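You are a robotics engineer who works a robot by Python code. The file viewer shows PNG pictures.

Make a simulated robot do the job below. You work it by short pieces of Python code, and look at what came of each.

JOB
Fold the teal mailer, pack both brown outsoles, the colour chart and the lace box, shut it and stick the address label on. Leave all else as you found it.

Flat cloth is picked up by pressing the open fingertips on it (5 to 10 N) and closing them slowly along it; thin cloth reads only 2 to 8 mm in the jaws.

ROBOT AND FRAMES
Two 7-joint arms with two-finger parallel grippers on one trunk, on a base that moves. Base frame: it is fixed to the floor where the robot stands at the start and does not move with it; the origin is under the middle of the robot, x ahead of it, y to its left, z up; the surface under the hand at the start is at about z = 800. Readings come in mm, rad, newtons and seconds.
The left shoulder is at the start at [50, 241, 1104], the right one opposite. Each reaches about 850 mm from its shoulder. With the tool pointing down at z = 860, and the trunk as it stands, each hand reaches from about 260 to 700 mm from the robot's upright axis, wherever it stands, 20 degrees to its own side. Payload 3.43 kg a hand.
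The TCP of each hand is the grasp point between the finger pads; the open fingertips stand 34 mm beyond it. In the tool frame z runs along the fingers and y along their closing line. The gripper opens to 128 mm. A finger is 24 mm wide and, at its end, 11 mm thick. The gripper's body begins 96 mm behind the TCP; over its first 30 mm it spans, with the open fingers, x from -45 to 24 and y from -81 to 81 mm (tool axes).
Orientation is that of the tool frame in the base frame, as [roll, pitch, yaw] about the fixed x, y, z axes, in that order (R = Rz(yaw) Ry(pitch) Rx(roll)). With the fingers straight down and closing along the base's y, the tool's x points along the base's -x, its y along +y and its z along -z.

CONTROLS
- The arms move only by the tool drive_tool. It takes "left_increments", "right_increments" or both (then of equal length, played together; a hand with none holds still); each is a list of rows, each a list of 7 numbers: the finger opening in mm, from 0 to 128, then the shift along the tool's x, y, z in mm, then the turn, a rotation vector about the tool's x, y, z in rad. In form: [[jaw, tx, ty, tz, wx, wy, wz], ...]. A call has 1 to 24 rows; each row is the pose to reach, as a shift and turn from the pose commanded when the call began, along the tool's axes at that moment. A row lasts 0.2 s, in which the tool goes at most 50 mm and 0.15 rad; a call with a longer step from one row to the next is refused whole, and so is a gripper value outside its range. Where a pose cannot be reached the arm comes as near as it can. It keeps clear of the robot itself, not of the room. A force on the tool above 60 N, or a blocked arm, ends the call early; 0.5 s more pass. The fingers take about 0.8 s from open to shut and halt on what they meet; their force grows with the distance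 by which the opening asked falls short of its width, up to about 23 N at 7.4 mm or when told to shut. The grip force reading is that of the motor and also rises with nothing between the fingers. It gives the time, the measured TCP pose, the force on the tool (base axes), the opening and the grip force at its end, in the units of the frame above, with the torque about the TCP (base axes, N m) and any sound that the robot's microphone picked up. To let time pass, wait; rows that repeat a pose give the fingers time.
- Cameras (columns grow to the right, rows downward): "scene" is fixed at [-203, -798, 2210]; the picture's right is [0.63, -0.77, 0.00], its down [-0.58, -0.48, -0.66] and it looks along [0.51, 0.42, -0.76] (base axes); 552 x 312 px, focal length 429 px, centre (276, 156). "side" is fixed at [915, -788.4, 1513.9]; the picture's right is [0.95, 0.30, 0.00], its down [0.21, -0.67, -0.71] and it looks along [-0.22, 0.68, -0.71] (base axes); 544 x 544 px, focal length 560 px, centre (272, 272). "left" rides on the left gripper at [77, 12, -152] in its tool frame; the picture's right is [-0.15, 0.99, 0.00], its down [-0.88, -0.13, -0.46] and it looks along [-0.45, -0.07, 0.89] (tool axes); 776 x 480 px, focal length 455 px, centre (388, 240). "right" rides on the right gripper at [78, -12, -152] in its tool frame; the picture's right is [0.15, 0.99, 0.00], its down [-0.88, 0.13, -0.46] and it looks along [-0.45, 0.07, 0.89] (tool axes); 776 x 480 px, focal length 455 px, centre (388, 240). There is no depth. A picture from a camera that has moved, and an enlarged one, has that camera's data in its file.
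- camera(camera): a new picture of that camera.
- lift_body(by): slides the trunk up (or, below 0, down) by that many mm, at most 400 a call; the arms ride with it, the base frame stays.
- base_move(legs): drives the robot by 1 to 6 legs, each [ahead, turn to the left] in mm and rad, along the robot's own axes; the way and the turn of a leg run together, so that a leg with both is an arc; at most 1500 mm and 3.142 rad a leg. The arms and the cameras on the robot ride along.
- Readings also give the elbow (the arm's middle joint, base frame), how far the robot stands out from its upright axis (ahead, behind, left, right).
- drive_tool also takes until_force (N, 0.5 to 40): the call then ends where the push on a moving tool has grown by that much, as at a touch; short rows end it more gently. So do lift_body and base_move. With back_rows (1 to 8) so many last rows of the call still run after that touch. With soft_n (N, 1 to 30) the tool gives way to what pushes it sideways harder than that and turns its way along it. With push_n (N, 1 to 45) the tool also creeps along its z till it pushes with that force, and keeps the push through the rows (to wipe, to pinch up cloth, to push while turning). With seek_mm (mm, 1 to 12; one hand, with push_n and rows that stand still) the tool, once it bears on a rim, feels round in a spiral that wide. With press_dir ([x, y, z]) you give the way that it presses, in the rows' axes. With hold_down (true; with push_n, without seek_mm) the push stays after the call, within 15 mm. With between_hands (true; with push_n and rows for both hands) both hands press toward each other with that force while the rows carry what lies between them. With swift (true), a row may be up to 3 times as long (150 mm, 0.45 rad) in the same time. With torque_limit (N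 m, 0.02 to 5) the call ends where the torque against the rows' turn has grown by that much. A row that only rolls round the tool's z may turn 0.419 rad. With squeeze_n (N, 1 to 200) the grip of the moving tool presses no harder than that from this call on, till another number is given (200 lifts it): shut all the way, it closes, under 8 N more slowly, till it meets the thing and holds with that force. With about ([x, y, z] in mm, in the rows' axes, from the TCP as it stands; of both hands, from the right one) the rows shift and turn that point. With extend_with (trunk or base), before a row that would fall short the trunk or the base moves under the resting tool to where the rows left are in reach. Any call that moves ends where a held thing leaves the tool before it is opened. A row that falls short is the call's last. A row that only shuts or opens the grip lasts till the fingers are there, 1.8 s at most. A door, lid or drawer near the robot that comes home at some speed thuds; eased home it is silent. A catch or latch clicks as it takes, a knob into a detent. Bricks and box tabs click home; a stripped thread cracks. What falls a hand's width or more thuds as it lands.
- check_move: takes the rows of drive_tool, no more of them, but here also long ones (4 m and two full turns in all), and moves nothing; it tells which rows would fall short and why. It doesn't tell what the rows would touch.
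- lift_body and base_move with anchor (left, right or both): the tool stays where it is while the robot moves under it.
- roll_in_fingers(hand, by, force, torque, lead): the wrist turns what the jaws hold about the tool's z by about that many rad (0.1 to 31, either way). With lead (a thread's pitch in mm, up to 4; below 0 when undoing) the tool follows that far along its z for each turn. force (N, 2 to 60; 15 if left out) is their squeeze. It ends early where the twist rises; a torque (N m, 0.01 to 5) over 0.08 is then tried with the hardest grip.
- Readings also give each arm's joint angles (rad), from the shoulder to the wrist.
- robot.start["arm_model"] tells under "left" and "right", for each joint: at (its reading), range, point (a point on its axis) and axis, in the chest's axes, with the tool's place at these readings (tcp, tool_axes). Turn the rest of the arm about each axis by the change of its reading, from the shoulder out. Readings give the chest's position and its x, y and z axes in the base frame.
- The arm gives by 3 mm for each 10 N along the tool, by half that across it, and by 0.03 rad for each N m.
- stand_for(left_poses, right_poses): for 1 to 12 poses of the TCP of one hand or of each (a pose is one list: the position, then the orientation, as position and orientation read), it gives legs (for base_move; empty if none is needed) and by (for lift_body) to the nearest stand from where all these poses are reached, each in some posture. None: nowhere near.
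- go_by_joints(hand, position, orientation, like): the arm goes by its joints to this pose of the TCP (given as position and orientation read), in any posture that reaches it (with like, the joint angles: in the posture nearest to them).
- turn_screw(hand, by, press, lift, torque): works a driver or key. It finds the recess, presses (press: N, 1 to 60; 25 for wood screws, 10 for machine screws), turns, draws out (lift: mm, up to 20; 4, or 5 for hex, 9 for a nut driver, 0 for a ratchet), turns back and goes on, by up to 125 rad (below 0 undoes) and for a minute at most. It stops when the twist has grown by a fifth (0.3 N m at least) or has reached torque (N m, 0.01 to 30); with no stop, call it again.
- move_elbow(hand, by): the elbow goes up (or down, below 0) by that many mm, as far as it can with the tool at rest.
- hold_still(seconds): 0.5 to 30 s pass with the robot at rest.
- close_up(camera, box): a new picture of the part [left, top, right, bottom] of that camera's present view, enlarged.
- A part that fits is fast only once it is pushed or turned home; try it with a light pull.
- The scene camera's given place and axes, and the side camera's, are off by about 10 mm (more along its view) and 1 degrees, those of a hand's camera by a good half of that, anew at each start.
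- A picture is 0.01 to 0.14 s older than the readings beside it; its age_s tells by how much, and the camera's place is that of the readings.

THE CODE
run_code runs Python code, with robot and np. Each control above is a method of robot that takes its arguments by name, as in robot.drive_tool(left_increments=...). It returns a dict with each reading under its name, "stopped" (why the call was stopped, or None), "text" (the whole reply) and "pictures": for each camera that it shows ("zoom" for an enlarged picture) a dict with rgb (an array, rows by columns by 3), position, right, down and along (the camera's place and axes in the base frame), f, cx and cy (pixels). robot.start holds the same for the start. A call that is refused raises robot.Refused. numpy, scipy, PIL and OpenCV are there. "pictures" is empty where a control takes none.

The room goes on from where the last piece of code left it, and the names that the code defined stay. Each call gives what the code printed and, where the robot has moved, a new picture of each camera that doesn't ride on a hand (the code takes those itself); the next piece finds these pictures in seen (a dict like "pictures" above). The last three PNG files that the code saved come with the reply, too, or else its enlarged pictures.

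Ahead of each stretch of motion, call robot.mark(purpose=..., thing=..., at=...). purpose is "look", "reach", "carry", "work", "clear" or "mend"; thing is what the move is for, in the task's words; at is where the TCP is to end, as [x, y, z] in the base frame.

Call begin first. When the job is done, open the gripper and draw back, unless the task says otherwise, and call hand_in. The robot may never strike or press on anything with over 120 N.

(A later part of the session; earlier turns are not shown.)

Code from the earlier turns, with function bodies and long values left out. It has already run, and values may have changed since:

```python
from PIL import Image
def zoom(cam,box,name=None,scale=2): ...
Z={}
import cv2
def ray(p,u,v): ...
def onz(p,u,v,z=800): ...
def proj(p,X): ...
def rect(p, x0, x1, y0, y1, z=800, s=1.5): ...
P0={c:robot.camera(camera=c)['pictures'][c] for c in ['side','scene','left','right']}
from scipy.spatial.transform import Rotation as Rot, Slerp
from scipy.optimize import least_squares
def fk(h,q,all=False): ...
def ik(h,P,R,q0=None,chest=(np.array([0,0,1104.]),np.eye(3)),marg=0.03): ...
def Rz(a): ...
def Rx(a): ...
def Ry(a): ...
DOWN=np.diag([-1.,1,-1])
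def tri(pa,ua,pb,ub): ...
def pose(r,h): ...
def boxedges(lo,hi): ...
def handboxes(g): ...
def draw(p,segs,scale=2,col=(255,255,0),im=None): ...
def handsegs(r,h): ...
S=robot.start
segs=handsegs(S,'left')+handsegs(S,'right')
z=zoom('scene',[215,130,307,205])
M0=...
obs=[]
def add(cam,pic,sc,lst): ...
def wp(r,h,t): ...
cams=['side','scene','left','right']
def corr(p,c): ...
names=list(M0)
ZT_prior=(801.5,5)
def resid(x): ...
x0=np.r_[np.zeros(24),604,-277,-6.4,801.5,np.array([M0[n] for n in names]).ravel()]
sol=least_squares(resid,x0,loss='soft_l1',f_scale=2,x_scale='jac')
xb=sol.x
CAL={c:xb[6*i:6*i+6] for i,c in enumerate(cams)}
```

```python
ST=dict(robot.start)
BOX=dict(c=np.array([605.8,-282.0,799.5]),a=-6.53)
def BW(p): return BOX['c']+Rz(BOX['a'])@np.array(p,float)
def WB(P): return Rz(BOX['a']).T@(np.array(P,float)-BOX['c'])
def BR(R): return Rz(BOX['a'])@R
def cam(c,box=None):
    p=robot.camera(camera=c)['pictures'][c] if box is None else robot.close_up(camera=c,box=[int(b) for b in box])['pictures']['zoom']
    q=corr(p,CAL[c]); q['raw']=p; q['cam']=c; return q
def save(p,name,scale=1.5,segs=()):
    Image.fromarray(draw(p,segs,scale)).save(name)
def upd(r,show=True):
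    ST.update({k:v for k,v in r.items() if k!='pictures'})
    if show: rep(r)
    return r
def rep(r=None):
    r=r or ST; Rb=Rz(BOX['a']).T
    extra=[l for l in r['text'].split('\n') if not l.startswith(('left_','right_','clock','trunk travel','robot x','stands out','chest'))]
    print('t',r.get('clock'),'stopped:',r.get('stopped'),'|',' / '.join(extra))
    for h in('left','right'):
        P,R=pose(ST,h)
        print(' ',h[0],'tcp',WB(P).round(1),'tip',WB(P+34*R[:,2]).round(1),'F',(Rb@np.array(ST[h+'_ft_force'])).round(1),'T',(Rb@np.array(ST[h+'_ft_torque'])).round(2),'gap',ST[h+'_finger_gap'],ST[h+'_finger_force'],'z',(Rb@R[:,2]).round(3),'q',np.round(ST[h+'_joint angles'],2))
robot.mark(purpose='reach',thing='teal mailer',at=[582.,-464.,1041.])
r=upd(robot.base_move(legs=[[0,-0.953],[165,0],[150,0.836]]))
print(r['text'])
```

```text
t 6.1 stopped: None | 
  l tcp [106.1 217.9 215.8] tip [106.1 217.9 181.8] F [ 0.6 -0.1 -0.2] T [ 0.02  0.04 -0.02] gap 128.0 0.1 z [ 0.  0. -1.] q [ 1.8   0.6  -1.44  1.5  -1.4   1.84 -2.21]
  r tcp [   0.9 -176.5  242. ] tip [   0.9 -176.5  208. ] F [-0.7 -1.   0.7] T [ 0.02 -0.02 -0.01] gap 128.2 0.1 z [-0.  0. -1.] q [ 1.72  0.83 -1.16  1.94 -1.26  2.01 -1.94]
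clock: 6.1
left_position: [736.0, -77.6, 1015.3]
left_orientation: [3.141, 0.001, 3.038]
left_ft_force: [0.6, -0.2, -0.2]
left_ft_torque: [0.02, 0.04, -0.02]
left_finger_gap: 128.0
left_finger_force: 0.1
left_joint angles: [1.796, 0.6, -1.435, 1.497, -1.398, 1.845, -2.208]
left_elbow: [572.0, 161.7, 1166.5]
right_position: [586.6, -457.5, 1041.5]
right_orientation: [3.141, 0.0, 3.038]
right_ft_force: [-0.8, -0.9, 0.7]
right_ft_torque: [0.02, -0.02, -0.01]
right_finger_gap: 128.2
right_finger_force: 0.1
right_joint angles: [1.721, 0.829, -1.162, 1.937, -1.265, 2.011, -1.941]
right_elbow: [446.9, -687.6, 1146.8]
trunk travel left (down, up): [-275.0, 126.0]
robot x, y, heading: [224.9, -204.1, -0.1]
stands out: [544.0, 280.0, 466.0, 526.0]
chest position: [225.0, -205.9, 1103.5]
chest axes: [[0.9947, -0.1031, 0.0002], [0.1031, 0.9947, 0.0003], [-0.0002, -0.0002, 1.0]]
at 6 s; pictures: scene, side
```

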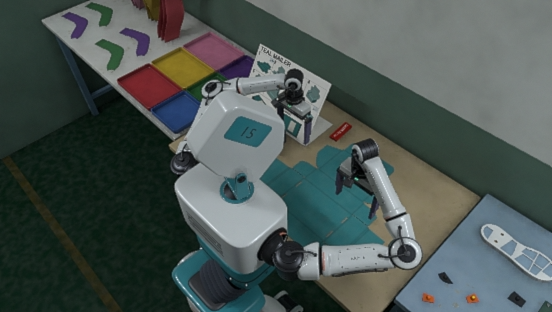

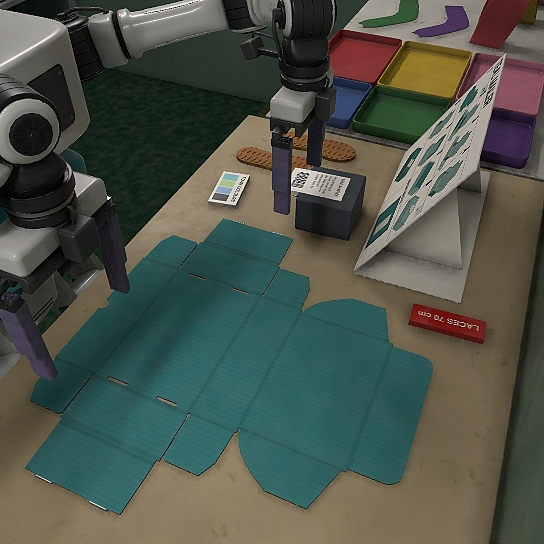

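```python
CMD={}
def cmdpose(h):
    P,R=pose(ST,h); F=np.array(ST[h+'_ft_force'])
    if np.linalg.norm(F)>2.0:
        f=R.T@F; P=P-R@(f*np.array([.15,.15,.3]))
    return P,R
def T(tip=None,R=DOWN,gap=0,tcp=None,off=(0,0,34)):
    # box-frame pose -> world (P,R,gap); 'tip' is the tool point 'off'
    Rw=BR(R); P=BW(tcp) if tcp is not None else BW(tip)-Rw@np.array(off,float)
    return (P,Rw,gap)
def dense(start,wps,n=40):
    pts=[start]+list(wps); out=[start]
    for a,b in zip(pts[:-1],pts[1:]):
        rv=Rot.from_matrix(a[1].T@b[1]).as_rotvec()
        for s in np.linspace(0,1,n+1)[1:]:
            out.append((a[0]+(b[0]-a[0])*s,a[1]@Rot.from_rotvec(rv*s).as_matrix(),a[2]+(b[2]-a[2])*s))
    return out
def sample(h,wps,step=40,astep=0.13,n=None,ease=True):
    P,R=cmdpose(h); d=dense((P,R,min(128,max(0,GAP[h]))),wps)
    c=np.r_[0,np.cumsum([max(np.linalg.norm(b[0]-a[0])/step,Rot.from_matrix(a[1].T@b[1]).magnitude()/astep,abs(a[2]-b[2])/60)+1e-9 for a,b in zip(d[:-1],d[1:])])]
    need=max(1,int(np.ceil(c[-1]+(0.9 if ease and c[-1]>2 else 0)-1e-6)))
    if n is None: return need
    w=np.ones(n)
    if ease and n>3: w[0]=.65; w[-1]=.45
    out=[]
    for s in np.cumsum(w)/w.sum()*c[-1]:
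        i=min(max(np.searchsorted(c,s),1),len(c)-1); f=(s-c[i-1])/(c[i]-c[i-1]); a,b=d[i-1],d[i]
        out.append((a[0]+(b[0]-a[0])*f,a[1]@Rot.from_rotvec(Rot.from_matrix(a[1].T@b[1]).as_rotvec()*f).as_matrix(),a[2]+(b[2]-a[2])*f))
    return out
GAP={'left':128,'right':128}
def torows(h,poses):
    P,R=cmdpose(h)
    return [[float(np.clip(g,0,128))]+(R.T@(p-P)).tolist()+Rot.from_matrix(R.T@r).as_rotvec().tolist() for p,r,g in poses]
def plan(left=None,right=None,step=40,astep=0.13,raw=False,ease=True,hold=0):
    hs={h:w for h,w in (('left',left),('right',right)) if w is not None}
    if raw: return hs
    n=max(sample(h,w,step,astep,ease=ease) for h,w in hs.items())
    out={h:sample(h,w,step,astep,n,ease) for h,w in hs.items()}
    return {h:o+[o[-1]]*hold for h,o in out.items()}
def chk(left=None,right=None,**k):
    pl=plan(left,right,**k); n=len(next(iter(pl.values())))
    idx=range(n) if n<=24 else np.unique(np.linspace(0,n-1,24).round().astype(int))
    r=robot.check_move(**{h+'_increments':torows(h,[p[i] for i in idx]) for h,p in pl.items()}); print(n,'rows:',r['text'])
def go(left=None,right=None,step=40,astep=0.13,raw=False,ease=True,hold=0,show=True,**opt):
    pl=plan(left,right,step,astep,raw,ease,hold); n=len(next(iter(pl.values())))
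    k=int(np.ceil(n/24)); 
    for idx in np.array_split(np.arange(n),k):
        r=robot.drive_tool(**{h+'_increments':torows(h,[p[i] for i in idx]) for h,p in pl.items()},**opt); upd(r,False)
        for h,p in pl.items(): GAP[h]=p[idx[-1]][2]
        if r['stopped']: break
    if show: rep(r)
    return r
def rel(h,d,gap=None,dR=np.eye(3)):
    P,R=cmdpose(h); Rb=Rz(BOX['a']); return (P+Rb@np.array(d,float),Rb@dR@Rb.T@R,GAP[h] if gap is None else gap)
def tdir(h,d): return (cmdpose(h)[1].T@Rz(BOX['a'])@np.array(d,float)).tolist()
def mark(p,thing,t): robot.mark(purpose=p,thing=thing,at=[float(x) for x in (t[0] if isinstance(t,tuple) else t)])
# mailer model
def boxpolys(fw=0,bw=0,eFR=0,eFL=0,eBR=0,eBL=0,oR=0,oL=0,sR=0,sL=0,iR=0,iL=0,lid=0,wR=0,wL=0,tk=0):
    def hinge(p,ax,a):
        R=Rot.from_rotvec(np.array(ax,float)*np.radians(a)).as_matrix(); p=np.array(p,float); return lambda X:(X-p)@R.T+p
    A=lambda L:np.array([[u,v,1.5] for u,v in L],float); out={}
    out['base']=A([(-82.5,-126),(82.5,-126),(82.5,126),(-82.5,126)])
    F=hinge((-82.5,0,1.5),(0,1,0),fw); B=hinge((82.5,0,1.5),(0,-1,0),bw); L=hinge((160,0,1.5),(0,-1,0),lid); K=hinge((317,0,1.5),(0,-1,0),tk)
    out['front']=F(A([(-82.5,-124.8),(-157.7,-124.8),(-157.7,124.8),(-82.5,124.8)]))
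    out['back']=B(A([(82.5,-124.8),(160,-124.8),(160,124.8),(82.5,124.8)]))
    out['lid']=B(L(A([(160,-117.3),(317,-117.3),(317,117.3),(160,117.3)])))
    out['tuck']=B(L(K(A([(317,-111.5),(371,-111),(382,-104),(387,-93),(387,93),(382,104),(371,111),(317,111.5)]))))
    for s,n,eF,eB,o,sp,i,w in((-1,'R',eFR,eBR,oR,sR,iR,wR),(1,'L',eFL,eBL,oL,sL,iL,wL)):
        m=lambda Lst:A([(u,s*v) for u,v in Lst]); H=lambda v,a:hinge((0,s*v,1.5),(s,0,0),a)
        out['eF'+n]=F(H(124.8,eF)(m([(-85,124.8),(-85,198),(-88,201.2),(-140,201.2),(-152.5,176.6),(-156,124.8)])))
        out['eB'+n]=B(H(124.8,eB)(m([(85,124.8),(85,198),(88,201.2),(140,201.2),(152.2,176.4),(156,124.8)])))
        O,Sp,I=H(126,o),H(204.8,sp),H(212,i)
        out['o'+n]=O(m([(-82.5,126),(-82.5,204.8),(82.5,204.8),(82.5,126)]))
        out['i'+n]=O(Sp(I(m([(-79,212),(-75,285.3),(75,285.3),(79,212)]))))
        out['w'+n]=B(L(H(117.3,w)(m([(160,117.3),(168.5,139.5),(189.6,161.2),(227,184),(286,184),(310,117.3)]))))
    return out
def boxsegs(only=None,**k):
    return [(BW(p[i-1]),BW(p[i])) for n,p in boxpolys(**k).items() if only is None or n in only for i in range(len(p))]
def hs(): return handsegs(ST,'left')+handsegs(ST,'right')
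save(cam('side',[0,100,440,540]),'a.png',2.2,boxsegs()+hs())
save(cam('right'),'b.png',1.6,boxsegs()+hs())
save(cam('left'),'c.png',1.6,boxsegs()+hs())
```

```text
at 6 s; pictures: a.png, b.png, c.png
```

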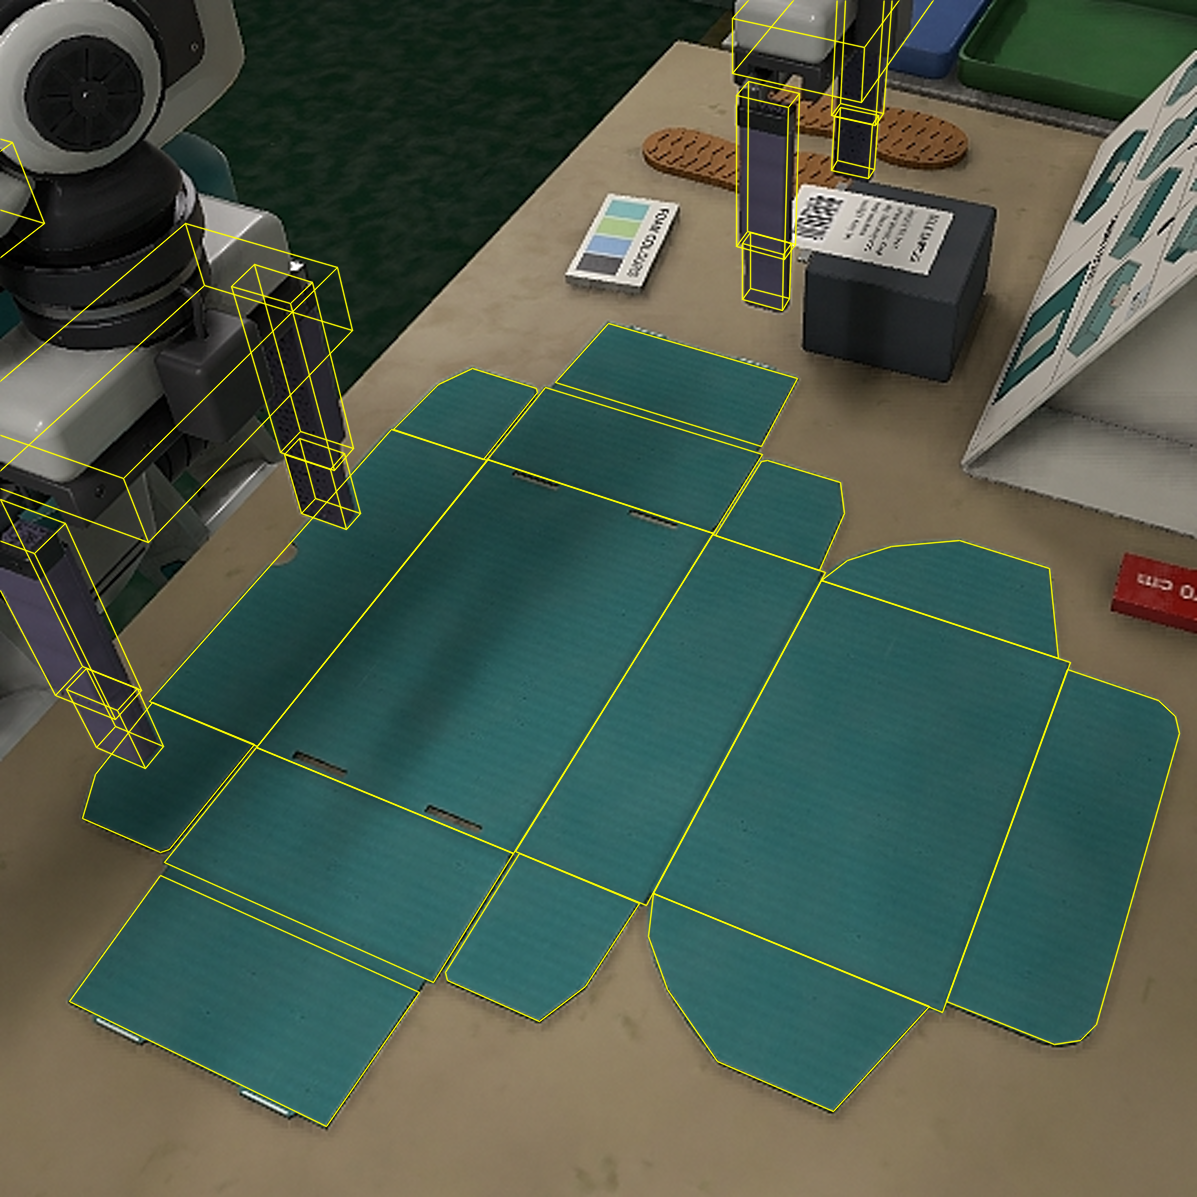

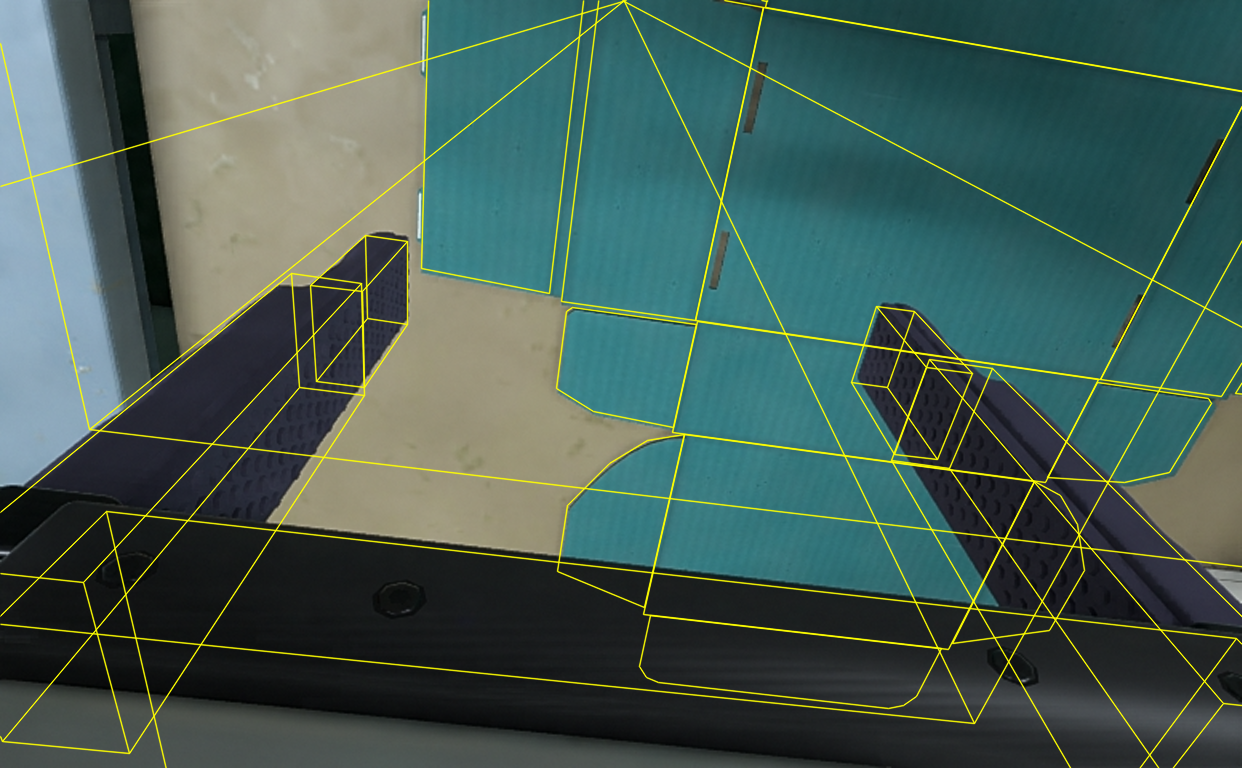

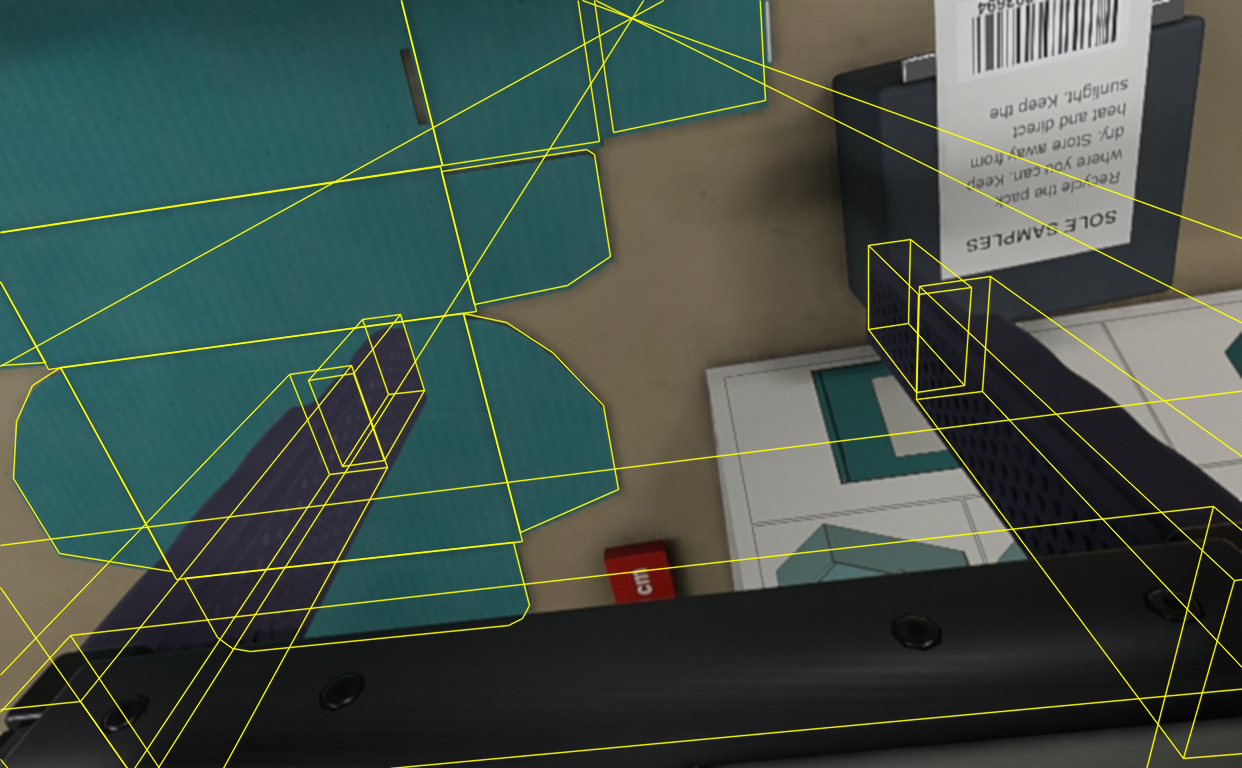

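```python
RH=Rx(-58)@DOWN
Lh=lambda w:T([-18,55,w],RH,0,off=(0,11,34))
RF=Ry(-1.1)@Rz(-90)@DOWN
print(RF)
Rf=lambda u,w,R=RF,g=128:T([u,-48,w],R,g,off=(0,-g/2,34))
chk(left=[Lh(45),Lh(1)],right=[Rf(-165,40),Rf(-165,0)])
chk(left=[Lh(45),Lh(1)],right=[Rf(-165,40),Rf(-165,0),Rf(-130,55),Rf(-50,55)])
```

```text
[[-0.    1.    0.02]
 [ 1.    0.    0.  ]
 [-0.    0.02 -1.  ]]
15 rows: every row is in reach
18 rows: every row is in reach
at 6 s; pictures: scene, side
```

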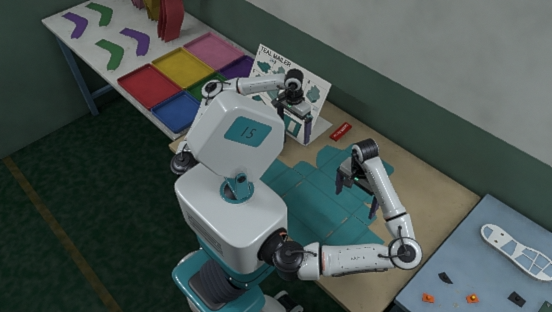

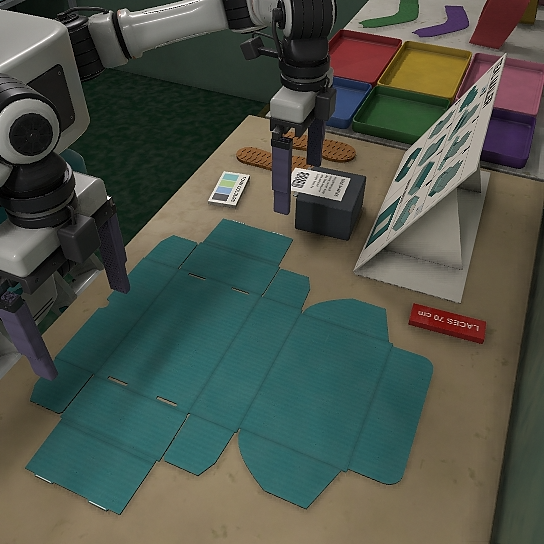

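```python
mark('reach','teal mailer',Rf(-165,7))
r=go(left=[Lh(45),Lh(8)],right=[Rf(-165,40),Rf(-165,7)])
print(ST['left_elbow'],ST['right_elbow'],ST['chest position'])
save(cam('right'),'b.png',1.6,boxsegs())
```

```text
t 9.3 stopped: None | left joints allow a turn about the tool's z of: [0.524, -6.283] / right joints allow a turn about the tool's z of: [2.793, -3.142]
  l tcp [-16.8  78.8  35.4] tip [-16.6  50.   17.4] F [-0.3  0.1  0.3] T [ 0.01  0.01 -0.02] gap 0.0 17.9 z [ 0.   -0.85 -0.53] q [ 0.99  0.99 -1.38  2.04 -1.21  0.66 -2.54]
  r tcp [-103.2  -48.2   42.9] tip [-102.6  -48.3    8.9] F [-0.4  0.7  0.6] T [ 0.02 -0.05  0.04] gap 128.2 0.1 z [ 0.02 -0.   -1.  ] q [ 1.67  0.52 -1.76  2.32 -1.62  1.41  0.24]
[480.4, 259.9, 1005.8] [511.7, -617.2, 1126.9] [224.9, -205.4, 1105.2]
at 9 s; pictures: scene, side, b.png
```

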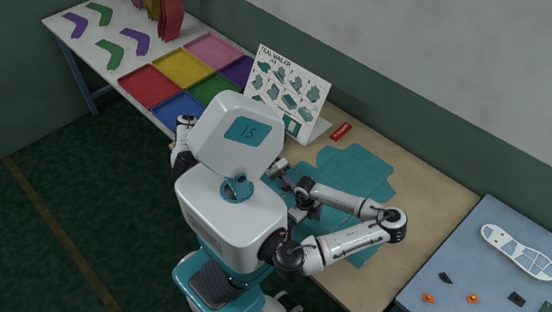

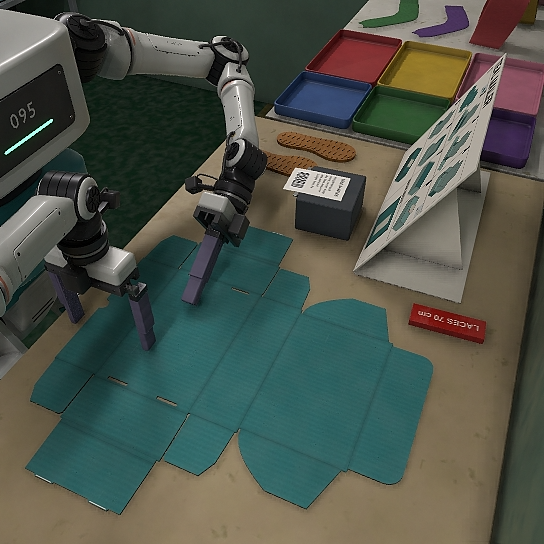

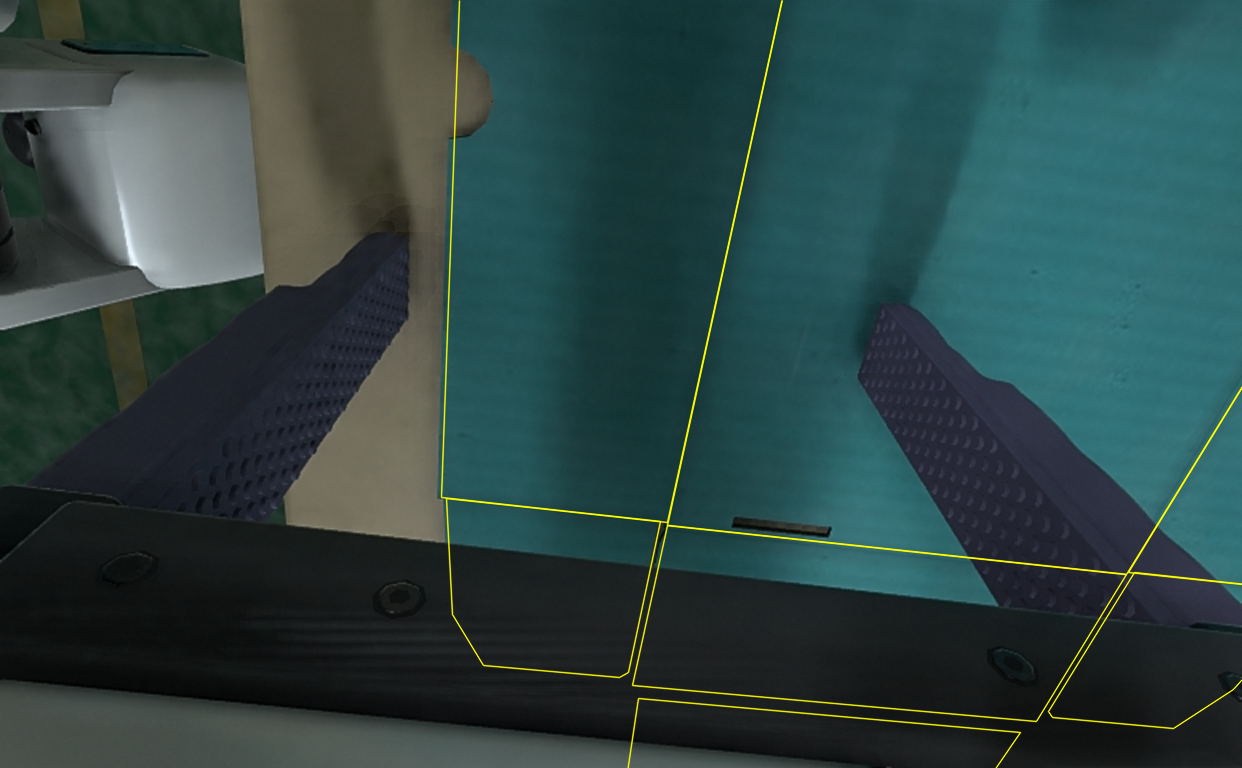

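```python
def pt(h,off):
    P,R=pose(ST,h); return WB(P+R@np.array(off,float))
mark('work','teal mailer',Lh(1.5))
w=rel('left',[0,0,-4])
r=go(left=[w]*6,raw=True,push_n=14,press_dir=tdir('left',[0,0,-1]),hold_down=True)
print(pt('left',(0,11,34)))
mark('reach','teal mailer',Rf(-164,0))
r=go(right=[Rf(-164,-4)],step=1.5,ease=False,until_force=2.0)
print(pt('right',(0,-64,34)),pt('right',(0,64,34)))
```

```text
t 10.6 stopped: None | left joints allow a turn about the tool's z of: [0.524, -6.283]
  l tcp [-16.3  78.3  29. ] tip [-16.1  49.2  11.3] F [-2.   3.2 12.5] T [-0.25  0.03 -0.11] gap 0.0 17.6 z [ 0.01 -0.85 -0.52] q [ 0.96  0.98 -1.37  2.02 -1.19  0.65 -2.58]
  r tcp [-103.6  -48.6   43.1] tip [-103.1  -48.6    9.1] F [-0.4 -0.3 -0.3] T [-0.    0.04  0.03] gap 128.2 0.0 z [ 0.02 -0.   -1.  ] q [ 1.67  0.52 -1.76  2.32 -1.62  1.41  0.24]
[-16.12  54.94   1.92]
t 12.5 stopped: stopped in row 7 (right hand): the force on the tool changed by as much as was asked; the commanded pose now lies on the row's line, as far along as the tool got | right joints allow a turn about the tool's z of: [2.793, -3.142] / stopped in row 7 (right hand): the force on the tool changed by as much as was asked; the commanded pose now lies on the row's line, as far along as the tool got
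  l tcp [-16.3  78.2  29.1] tip [-16.2  49.1  11.4] F [-1.5  2.5 14.3] T [-0.25  0.03 -0.03] gap 0.0 17.7 z [ 0.   -0.85 -0.52] q [ 0.96  0.98 -1.38  2.02 -1.19  0.65 -2.58]
  r tcp [-101.3  -48.1   36.1] tip [-100.7  -48.1    2.1] F [-0.4  0.1 -0.6] T [0.02 0.   0.03] gap 128.2 0.1 z [ 0.02  0.   -1.  ] q [ 1.66  0.51 -1.78  2.32 -1.65  1.4   0.24]
[-164.64  -48.3     0.92] [-36.66 -47.89   3.3 ]
at 12 s; pictures: scene, side
```

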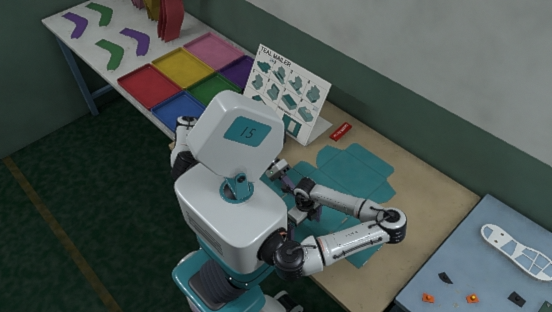

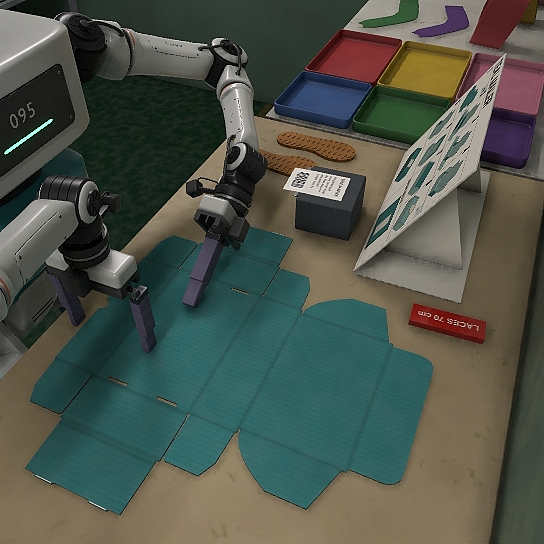

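```python
BOX['c'][2]=800.0
mark('work','teal mailer',Rf(-158,0))
r=go(right=[rel('right',[1.5,0,-0.45]),rel('right',[9,0,-0.45])],step=0.8,ease=False,until_force=3.0)
print(pt('right',(0,-64,34)),pt('right',(0,64,34)))
save(cam('right',[150,80,390,260]),'b.png',1.5)
```

```text
t 15.1 stopped: None | right joints allow a turn about the tool's z of: [2.793, -3.142]
  l tcp [-16.3  78.2  28.4] tip [-16.2  49.1  10.7] F [-1.3  2.4 14.1] T [-0.27  0.07 -0.05] gap 0.0 18.0 z [ 0.   -0.85 -0.52] q [ 0.96  0.98 -1.37  2.02 -1.19  0.65 -2.58]
  r tcp [-93.  -46.1  36.1] tip [-92.4 -46.1   2.1] F [-2.3 -1.  -0.9] T [0.02 0.05 0.  ] gap 128.2 0.1 z [ 0.02 -0.   -1.  ] q [ 1.65  0.52 -1.77  2.29 -1.64  1.4   0.21]
[-156.39  -46.24    1.04] [-28.41 -45.96   3.17]
at 15 s; pictures: scene, side, b.png
```

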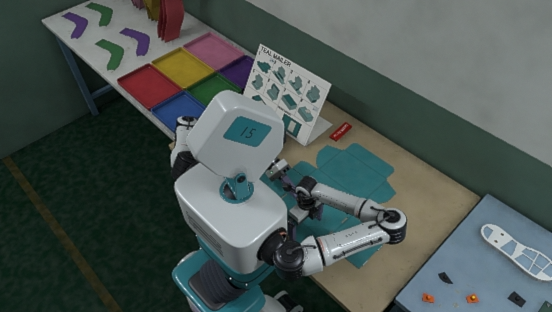

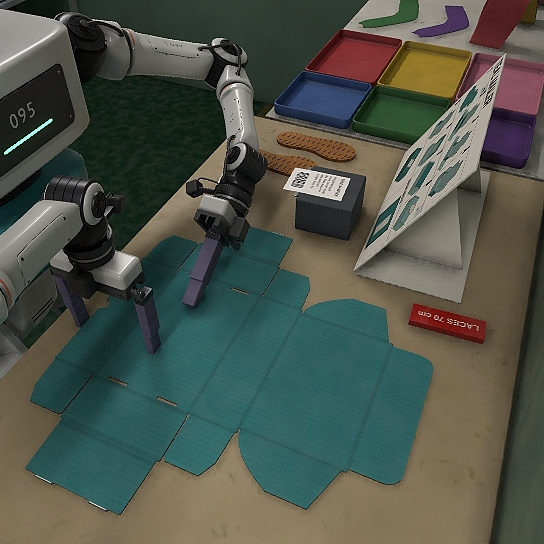

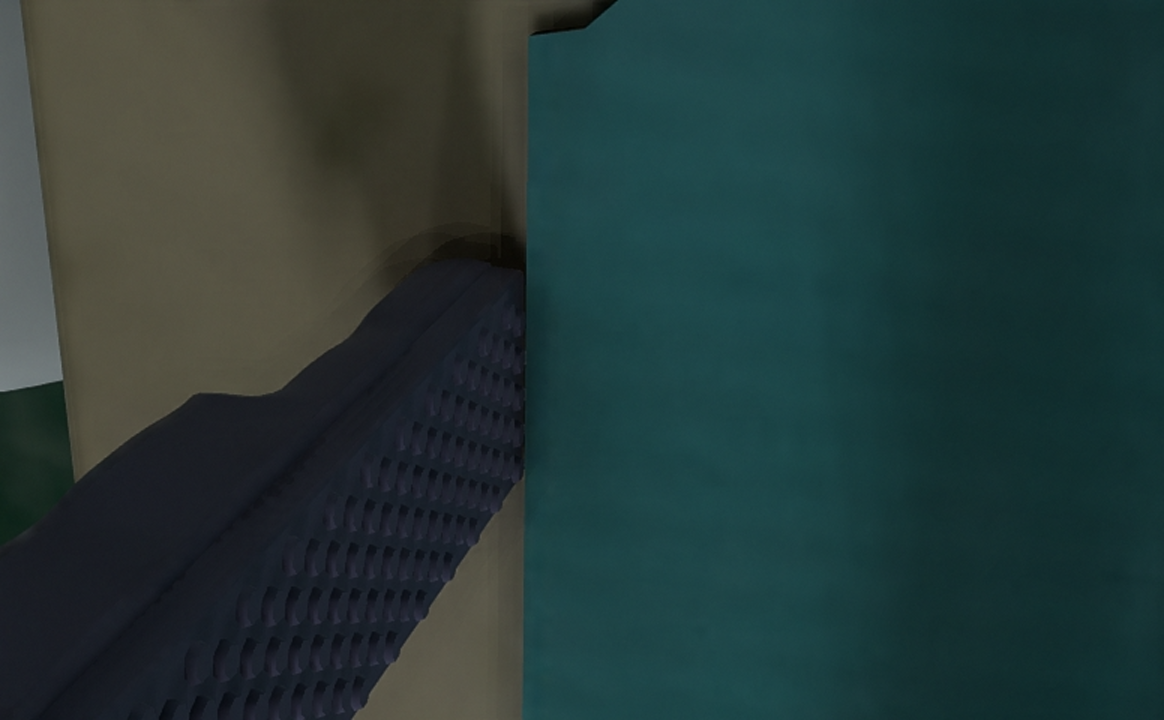

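```python
def step(h,d,n=3,gap=None,**opt):
    row=[GAP[h] if gap is None else gap]+tdir(h,d)+[0,0,0]
    if gap is not None: GAP[h]=gap
    return upd(robot.drive_tool(**{h+'_increments':[row]*n},**opt))
r=step('right',[0,0,-1.2],3)
print(pt('right',(0,-64,34)),pt('right',(0,64,34)),ST['chest position'])
```

```text
t 15.7 stopped: None | right joints allow a turn about the tool's z of: [2.793, -3.142]
  l tcp [-16.2  78.2  28.4] tip [-16.   49.1  10.7] F [-1.2  3.1 13.3] T [-0.3   0.01 -0.03] gap 0.0 17.6 z [ 0.   -0.85 -0.52] q [ 0.96  0.98 -1.38  2.02 -1.19  0.65 -2.58]
  r tcp [-92.6 -46.4  35.7] tip [-92.1 -46.5   1.7] F [-3.6  0.3  4.1] T [-0.    0.03 -0.01] gap 128.2 0.1 z [ 0.02 -0.   -1.  ] q [ 1.65  0.52 -1.77  2.29 -1.64  1.4   0.21]
[-156.08  -46.61    0.71] [-28.1  -46.33   2.7 ] [224.3, -205.3, 1103.6]
at 16 s; pictures: scene, side
```

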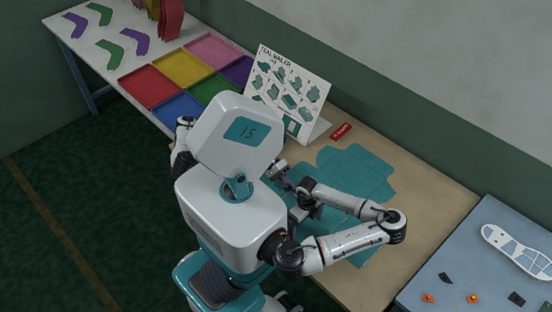

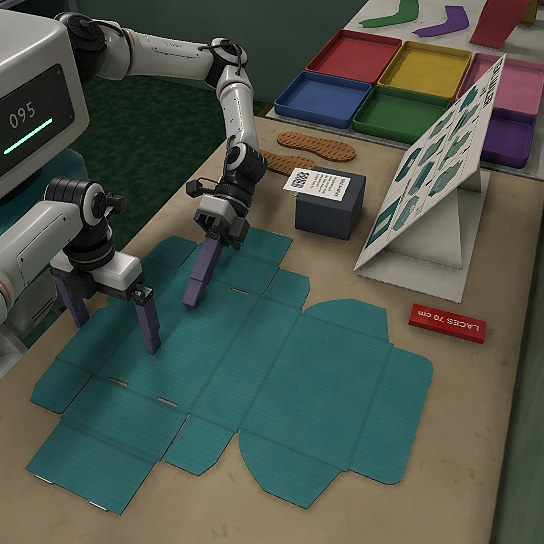

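```python
def rowsrel(h,ds,gaps=None,rvs=None):
    return [[GAP[h] if gaps is None else gaps[i]]+tdir(h,d)+([0,0,0] if rvs is None else tdir(h,rvs[i])) for i,d in enumerate(ds)]
th=np.radians([1.5,4,8,12,16,20,24,28])
ds=[[75*(1-np.cos(t)),0,75*np.sin(t)+0.8] for t in th]
mark('work','teal mailer',rel('right',ds[-1]))
r=upd(robot.drive_tool(right_increments=rowsrel('right',ds),push_n=4.5,press_dir=tdir('right',[1,0,0])))
print(pt('right',(0,-64,34)))
save(cam('right'),'b.png',1.5)
save(cam('side',[0,220,220,440]),'a.png',1.8)
```

```text
t 17.7 stopped: None | right joints allow a turn about the tool's z of: [2.793, -3.142]
  l tcp [-15.8  78.1  28.4] tip [-15.6  49.1  10.7] F [-1.3  2.7 14.3] T [-0.29 -0.   -0.02] gap 0.0 17.4 z [ 0.01 -0.85 -0.52] q [ 0.96  0.98 -1.37  2.02 -1.19  0.65 -2.58]
  r tcp [-75.5 -47.4  71.1] tip [-74.9 -47.4  37.1] F [-0.5 -0.7 -0.6] T [ 0.04 -0.01  0.03] gap 128.2 0.2 z [ 0.02 -0.   -1.  ] q [ 1.71  0.54 -1.7   2.24 -1.52  1.46  0.14]
[-138.93  -47.5    36.04]
at 18 s; pictures: scene, side, b.png, a.png
```

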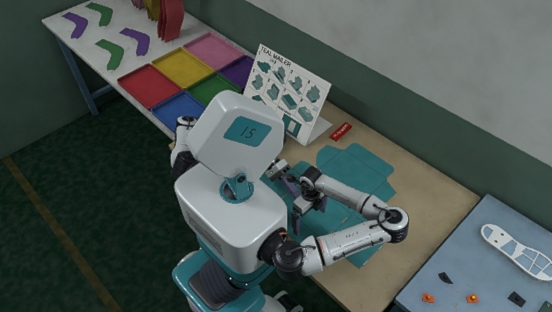

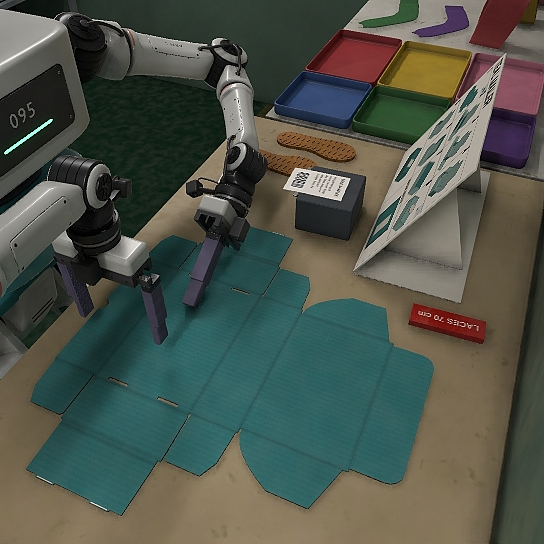

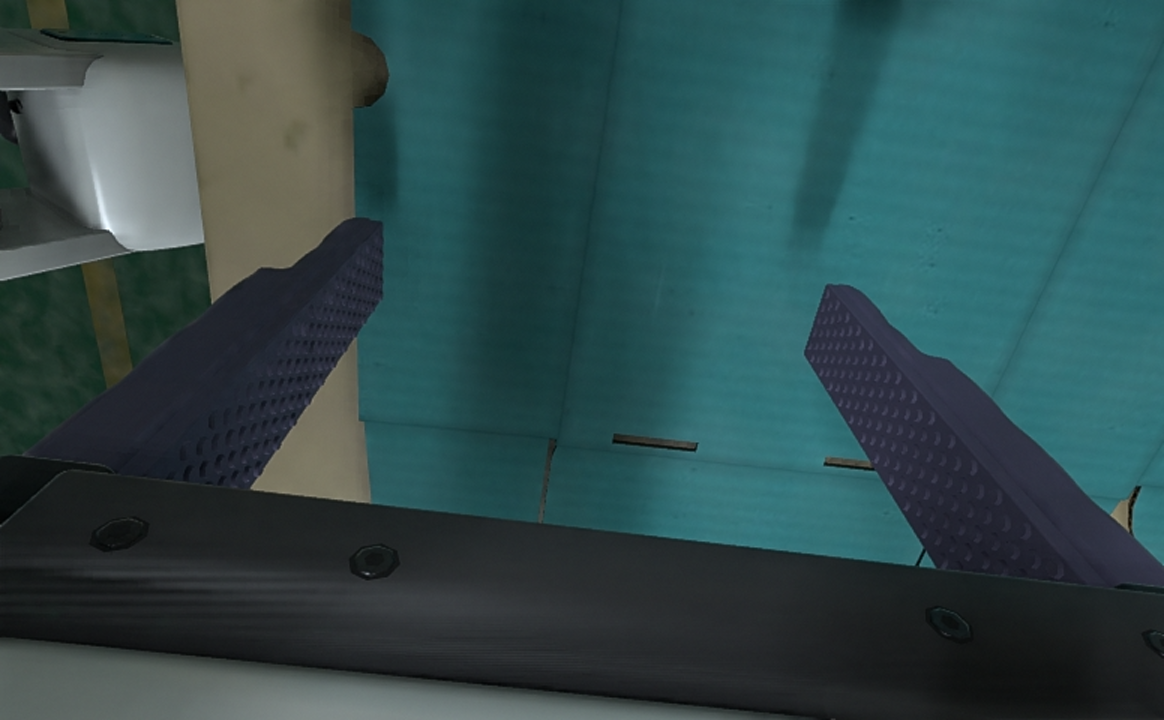

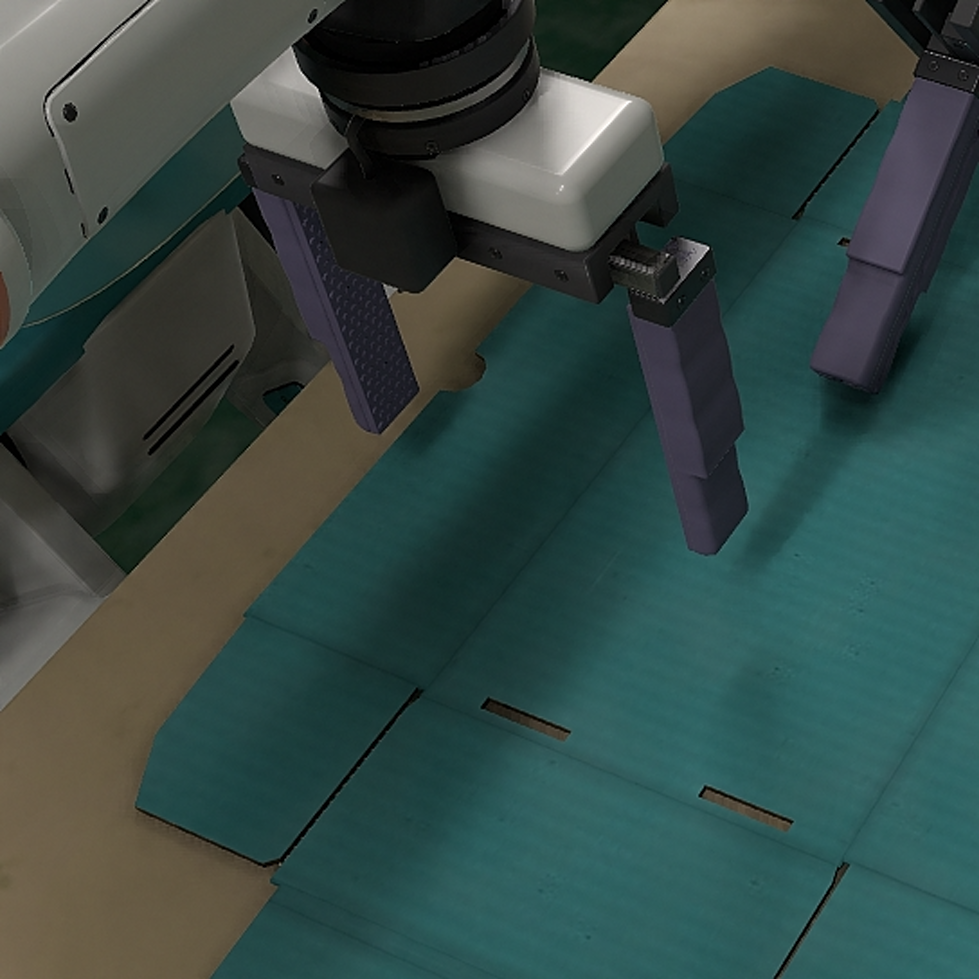

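```python
p=cam('right'); 
for uv in [(178/1.5,2),(195/1.5,170/1.5),(212/1.5,300/1.5)]: print('table edge',WB(onz(p,*uv,800)))
for uv in [(352/1.5,2),(355/1.5,150/1.5),(359/1.5,419/1.5)]: print('card edge',WB(onz(p,*uv,801.5)))
q=corr(Z['r1'],CAL['side'])
for uv in [(840,86),(500,447),(5,975)]: print('table edge side',WB(onz(q,uv[0]/1.8,uv[1]/1.8,800)))
save(cam('side',[10,190,450,530]),'a.png',2,boxsegs()+hs())
```

```text
table edge [-206.67    9.94    0.  ]
table edge [-207.52  -38.17    0.  ]
table edge [-207.02  -83.63    0.  ]
card edge [-156.7    17.05    1.5 ]
card edge [-156.36  -24.44    1.5 ]
card edge [-156.07 -125.9     1.5 ]
table edge side [-205.8   675.13    0.  ]
table edge side [-206.56  215.37    0.  ]
table edge side [-206.29 -188.43    0.  ]
at 18 s; pictures: a.png
```

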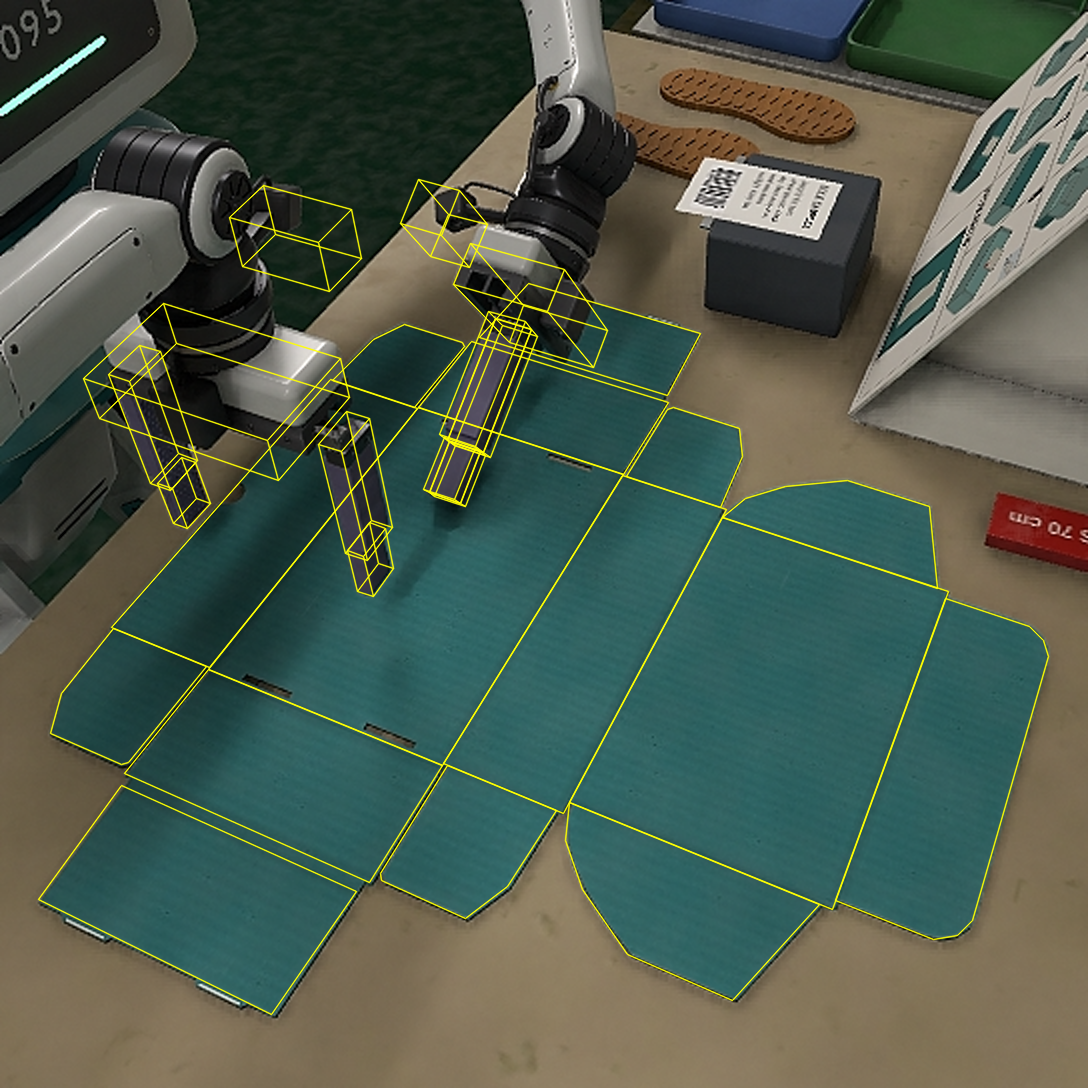

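```python
TABLE=dict(c=BOX['c'].copy(),a=BOX['a'])
def WT(P): return Rz(TABLE['a']).T@(np.array(P,float)-TABLE['c'])
def TW(p): return TABLE['c']+Rz(TABLE['a'])@np.array(p,float)
mark('carry','teal mailer',rel('left',[-160,0,0]))
r=upd(robot.base_move(legs=[[-160,0]]))
print(ST['robot x, y, heading'])
BOX['c']=TW([-160,0,0])
save(cam('side',[0,160,400,500]),'a.png',2,boxsegs())
save(cam('right'),'b.png',1.5,boxsegs())
```

```text
t 19.3 stopped: None | 
  l tcp [-177.6   78.6   28.1] tip [-177.2   49.5   10.5] F [-0.3  2.5 12.6] T [-0.22  0.02  0.07] gap 0.0 17.9 z [ 0.01 -0.85 -0.52] q [ 0.96  0.99 -1.37  2.02 -1.19  0.64 -2.58]
  r tcp [-238.5  -48.4   70.2] tip [-237.9  -48.4   36.2] F [ 0.2 -0.1  0.4] T [0.03 0.02 0.01] gap 128.2 0.0 z [ 0.02  0.   -1.  ] q [ 1.71  0.53 -1.7   2.24 -1.53  1.45  0.14]
[63.0, -188.1, -0.103]
at 19 s; pictures: scene, side, a.png, b.png
```

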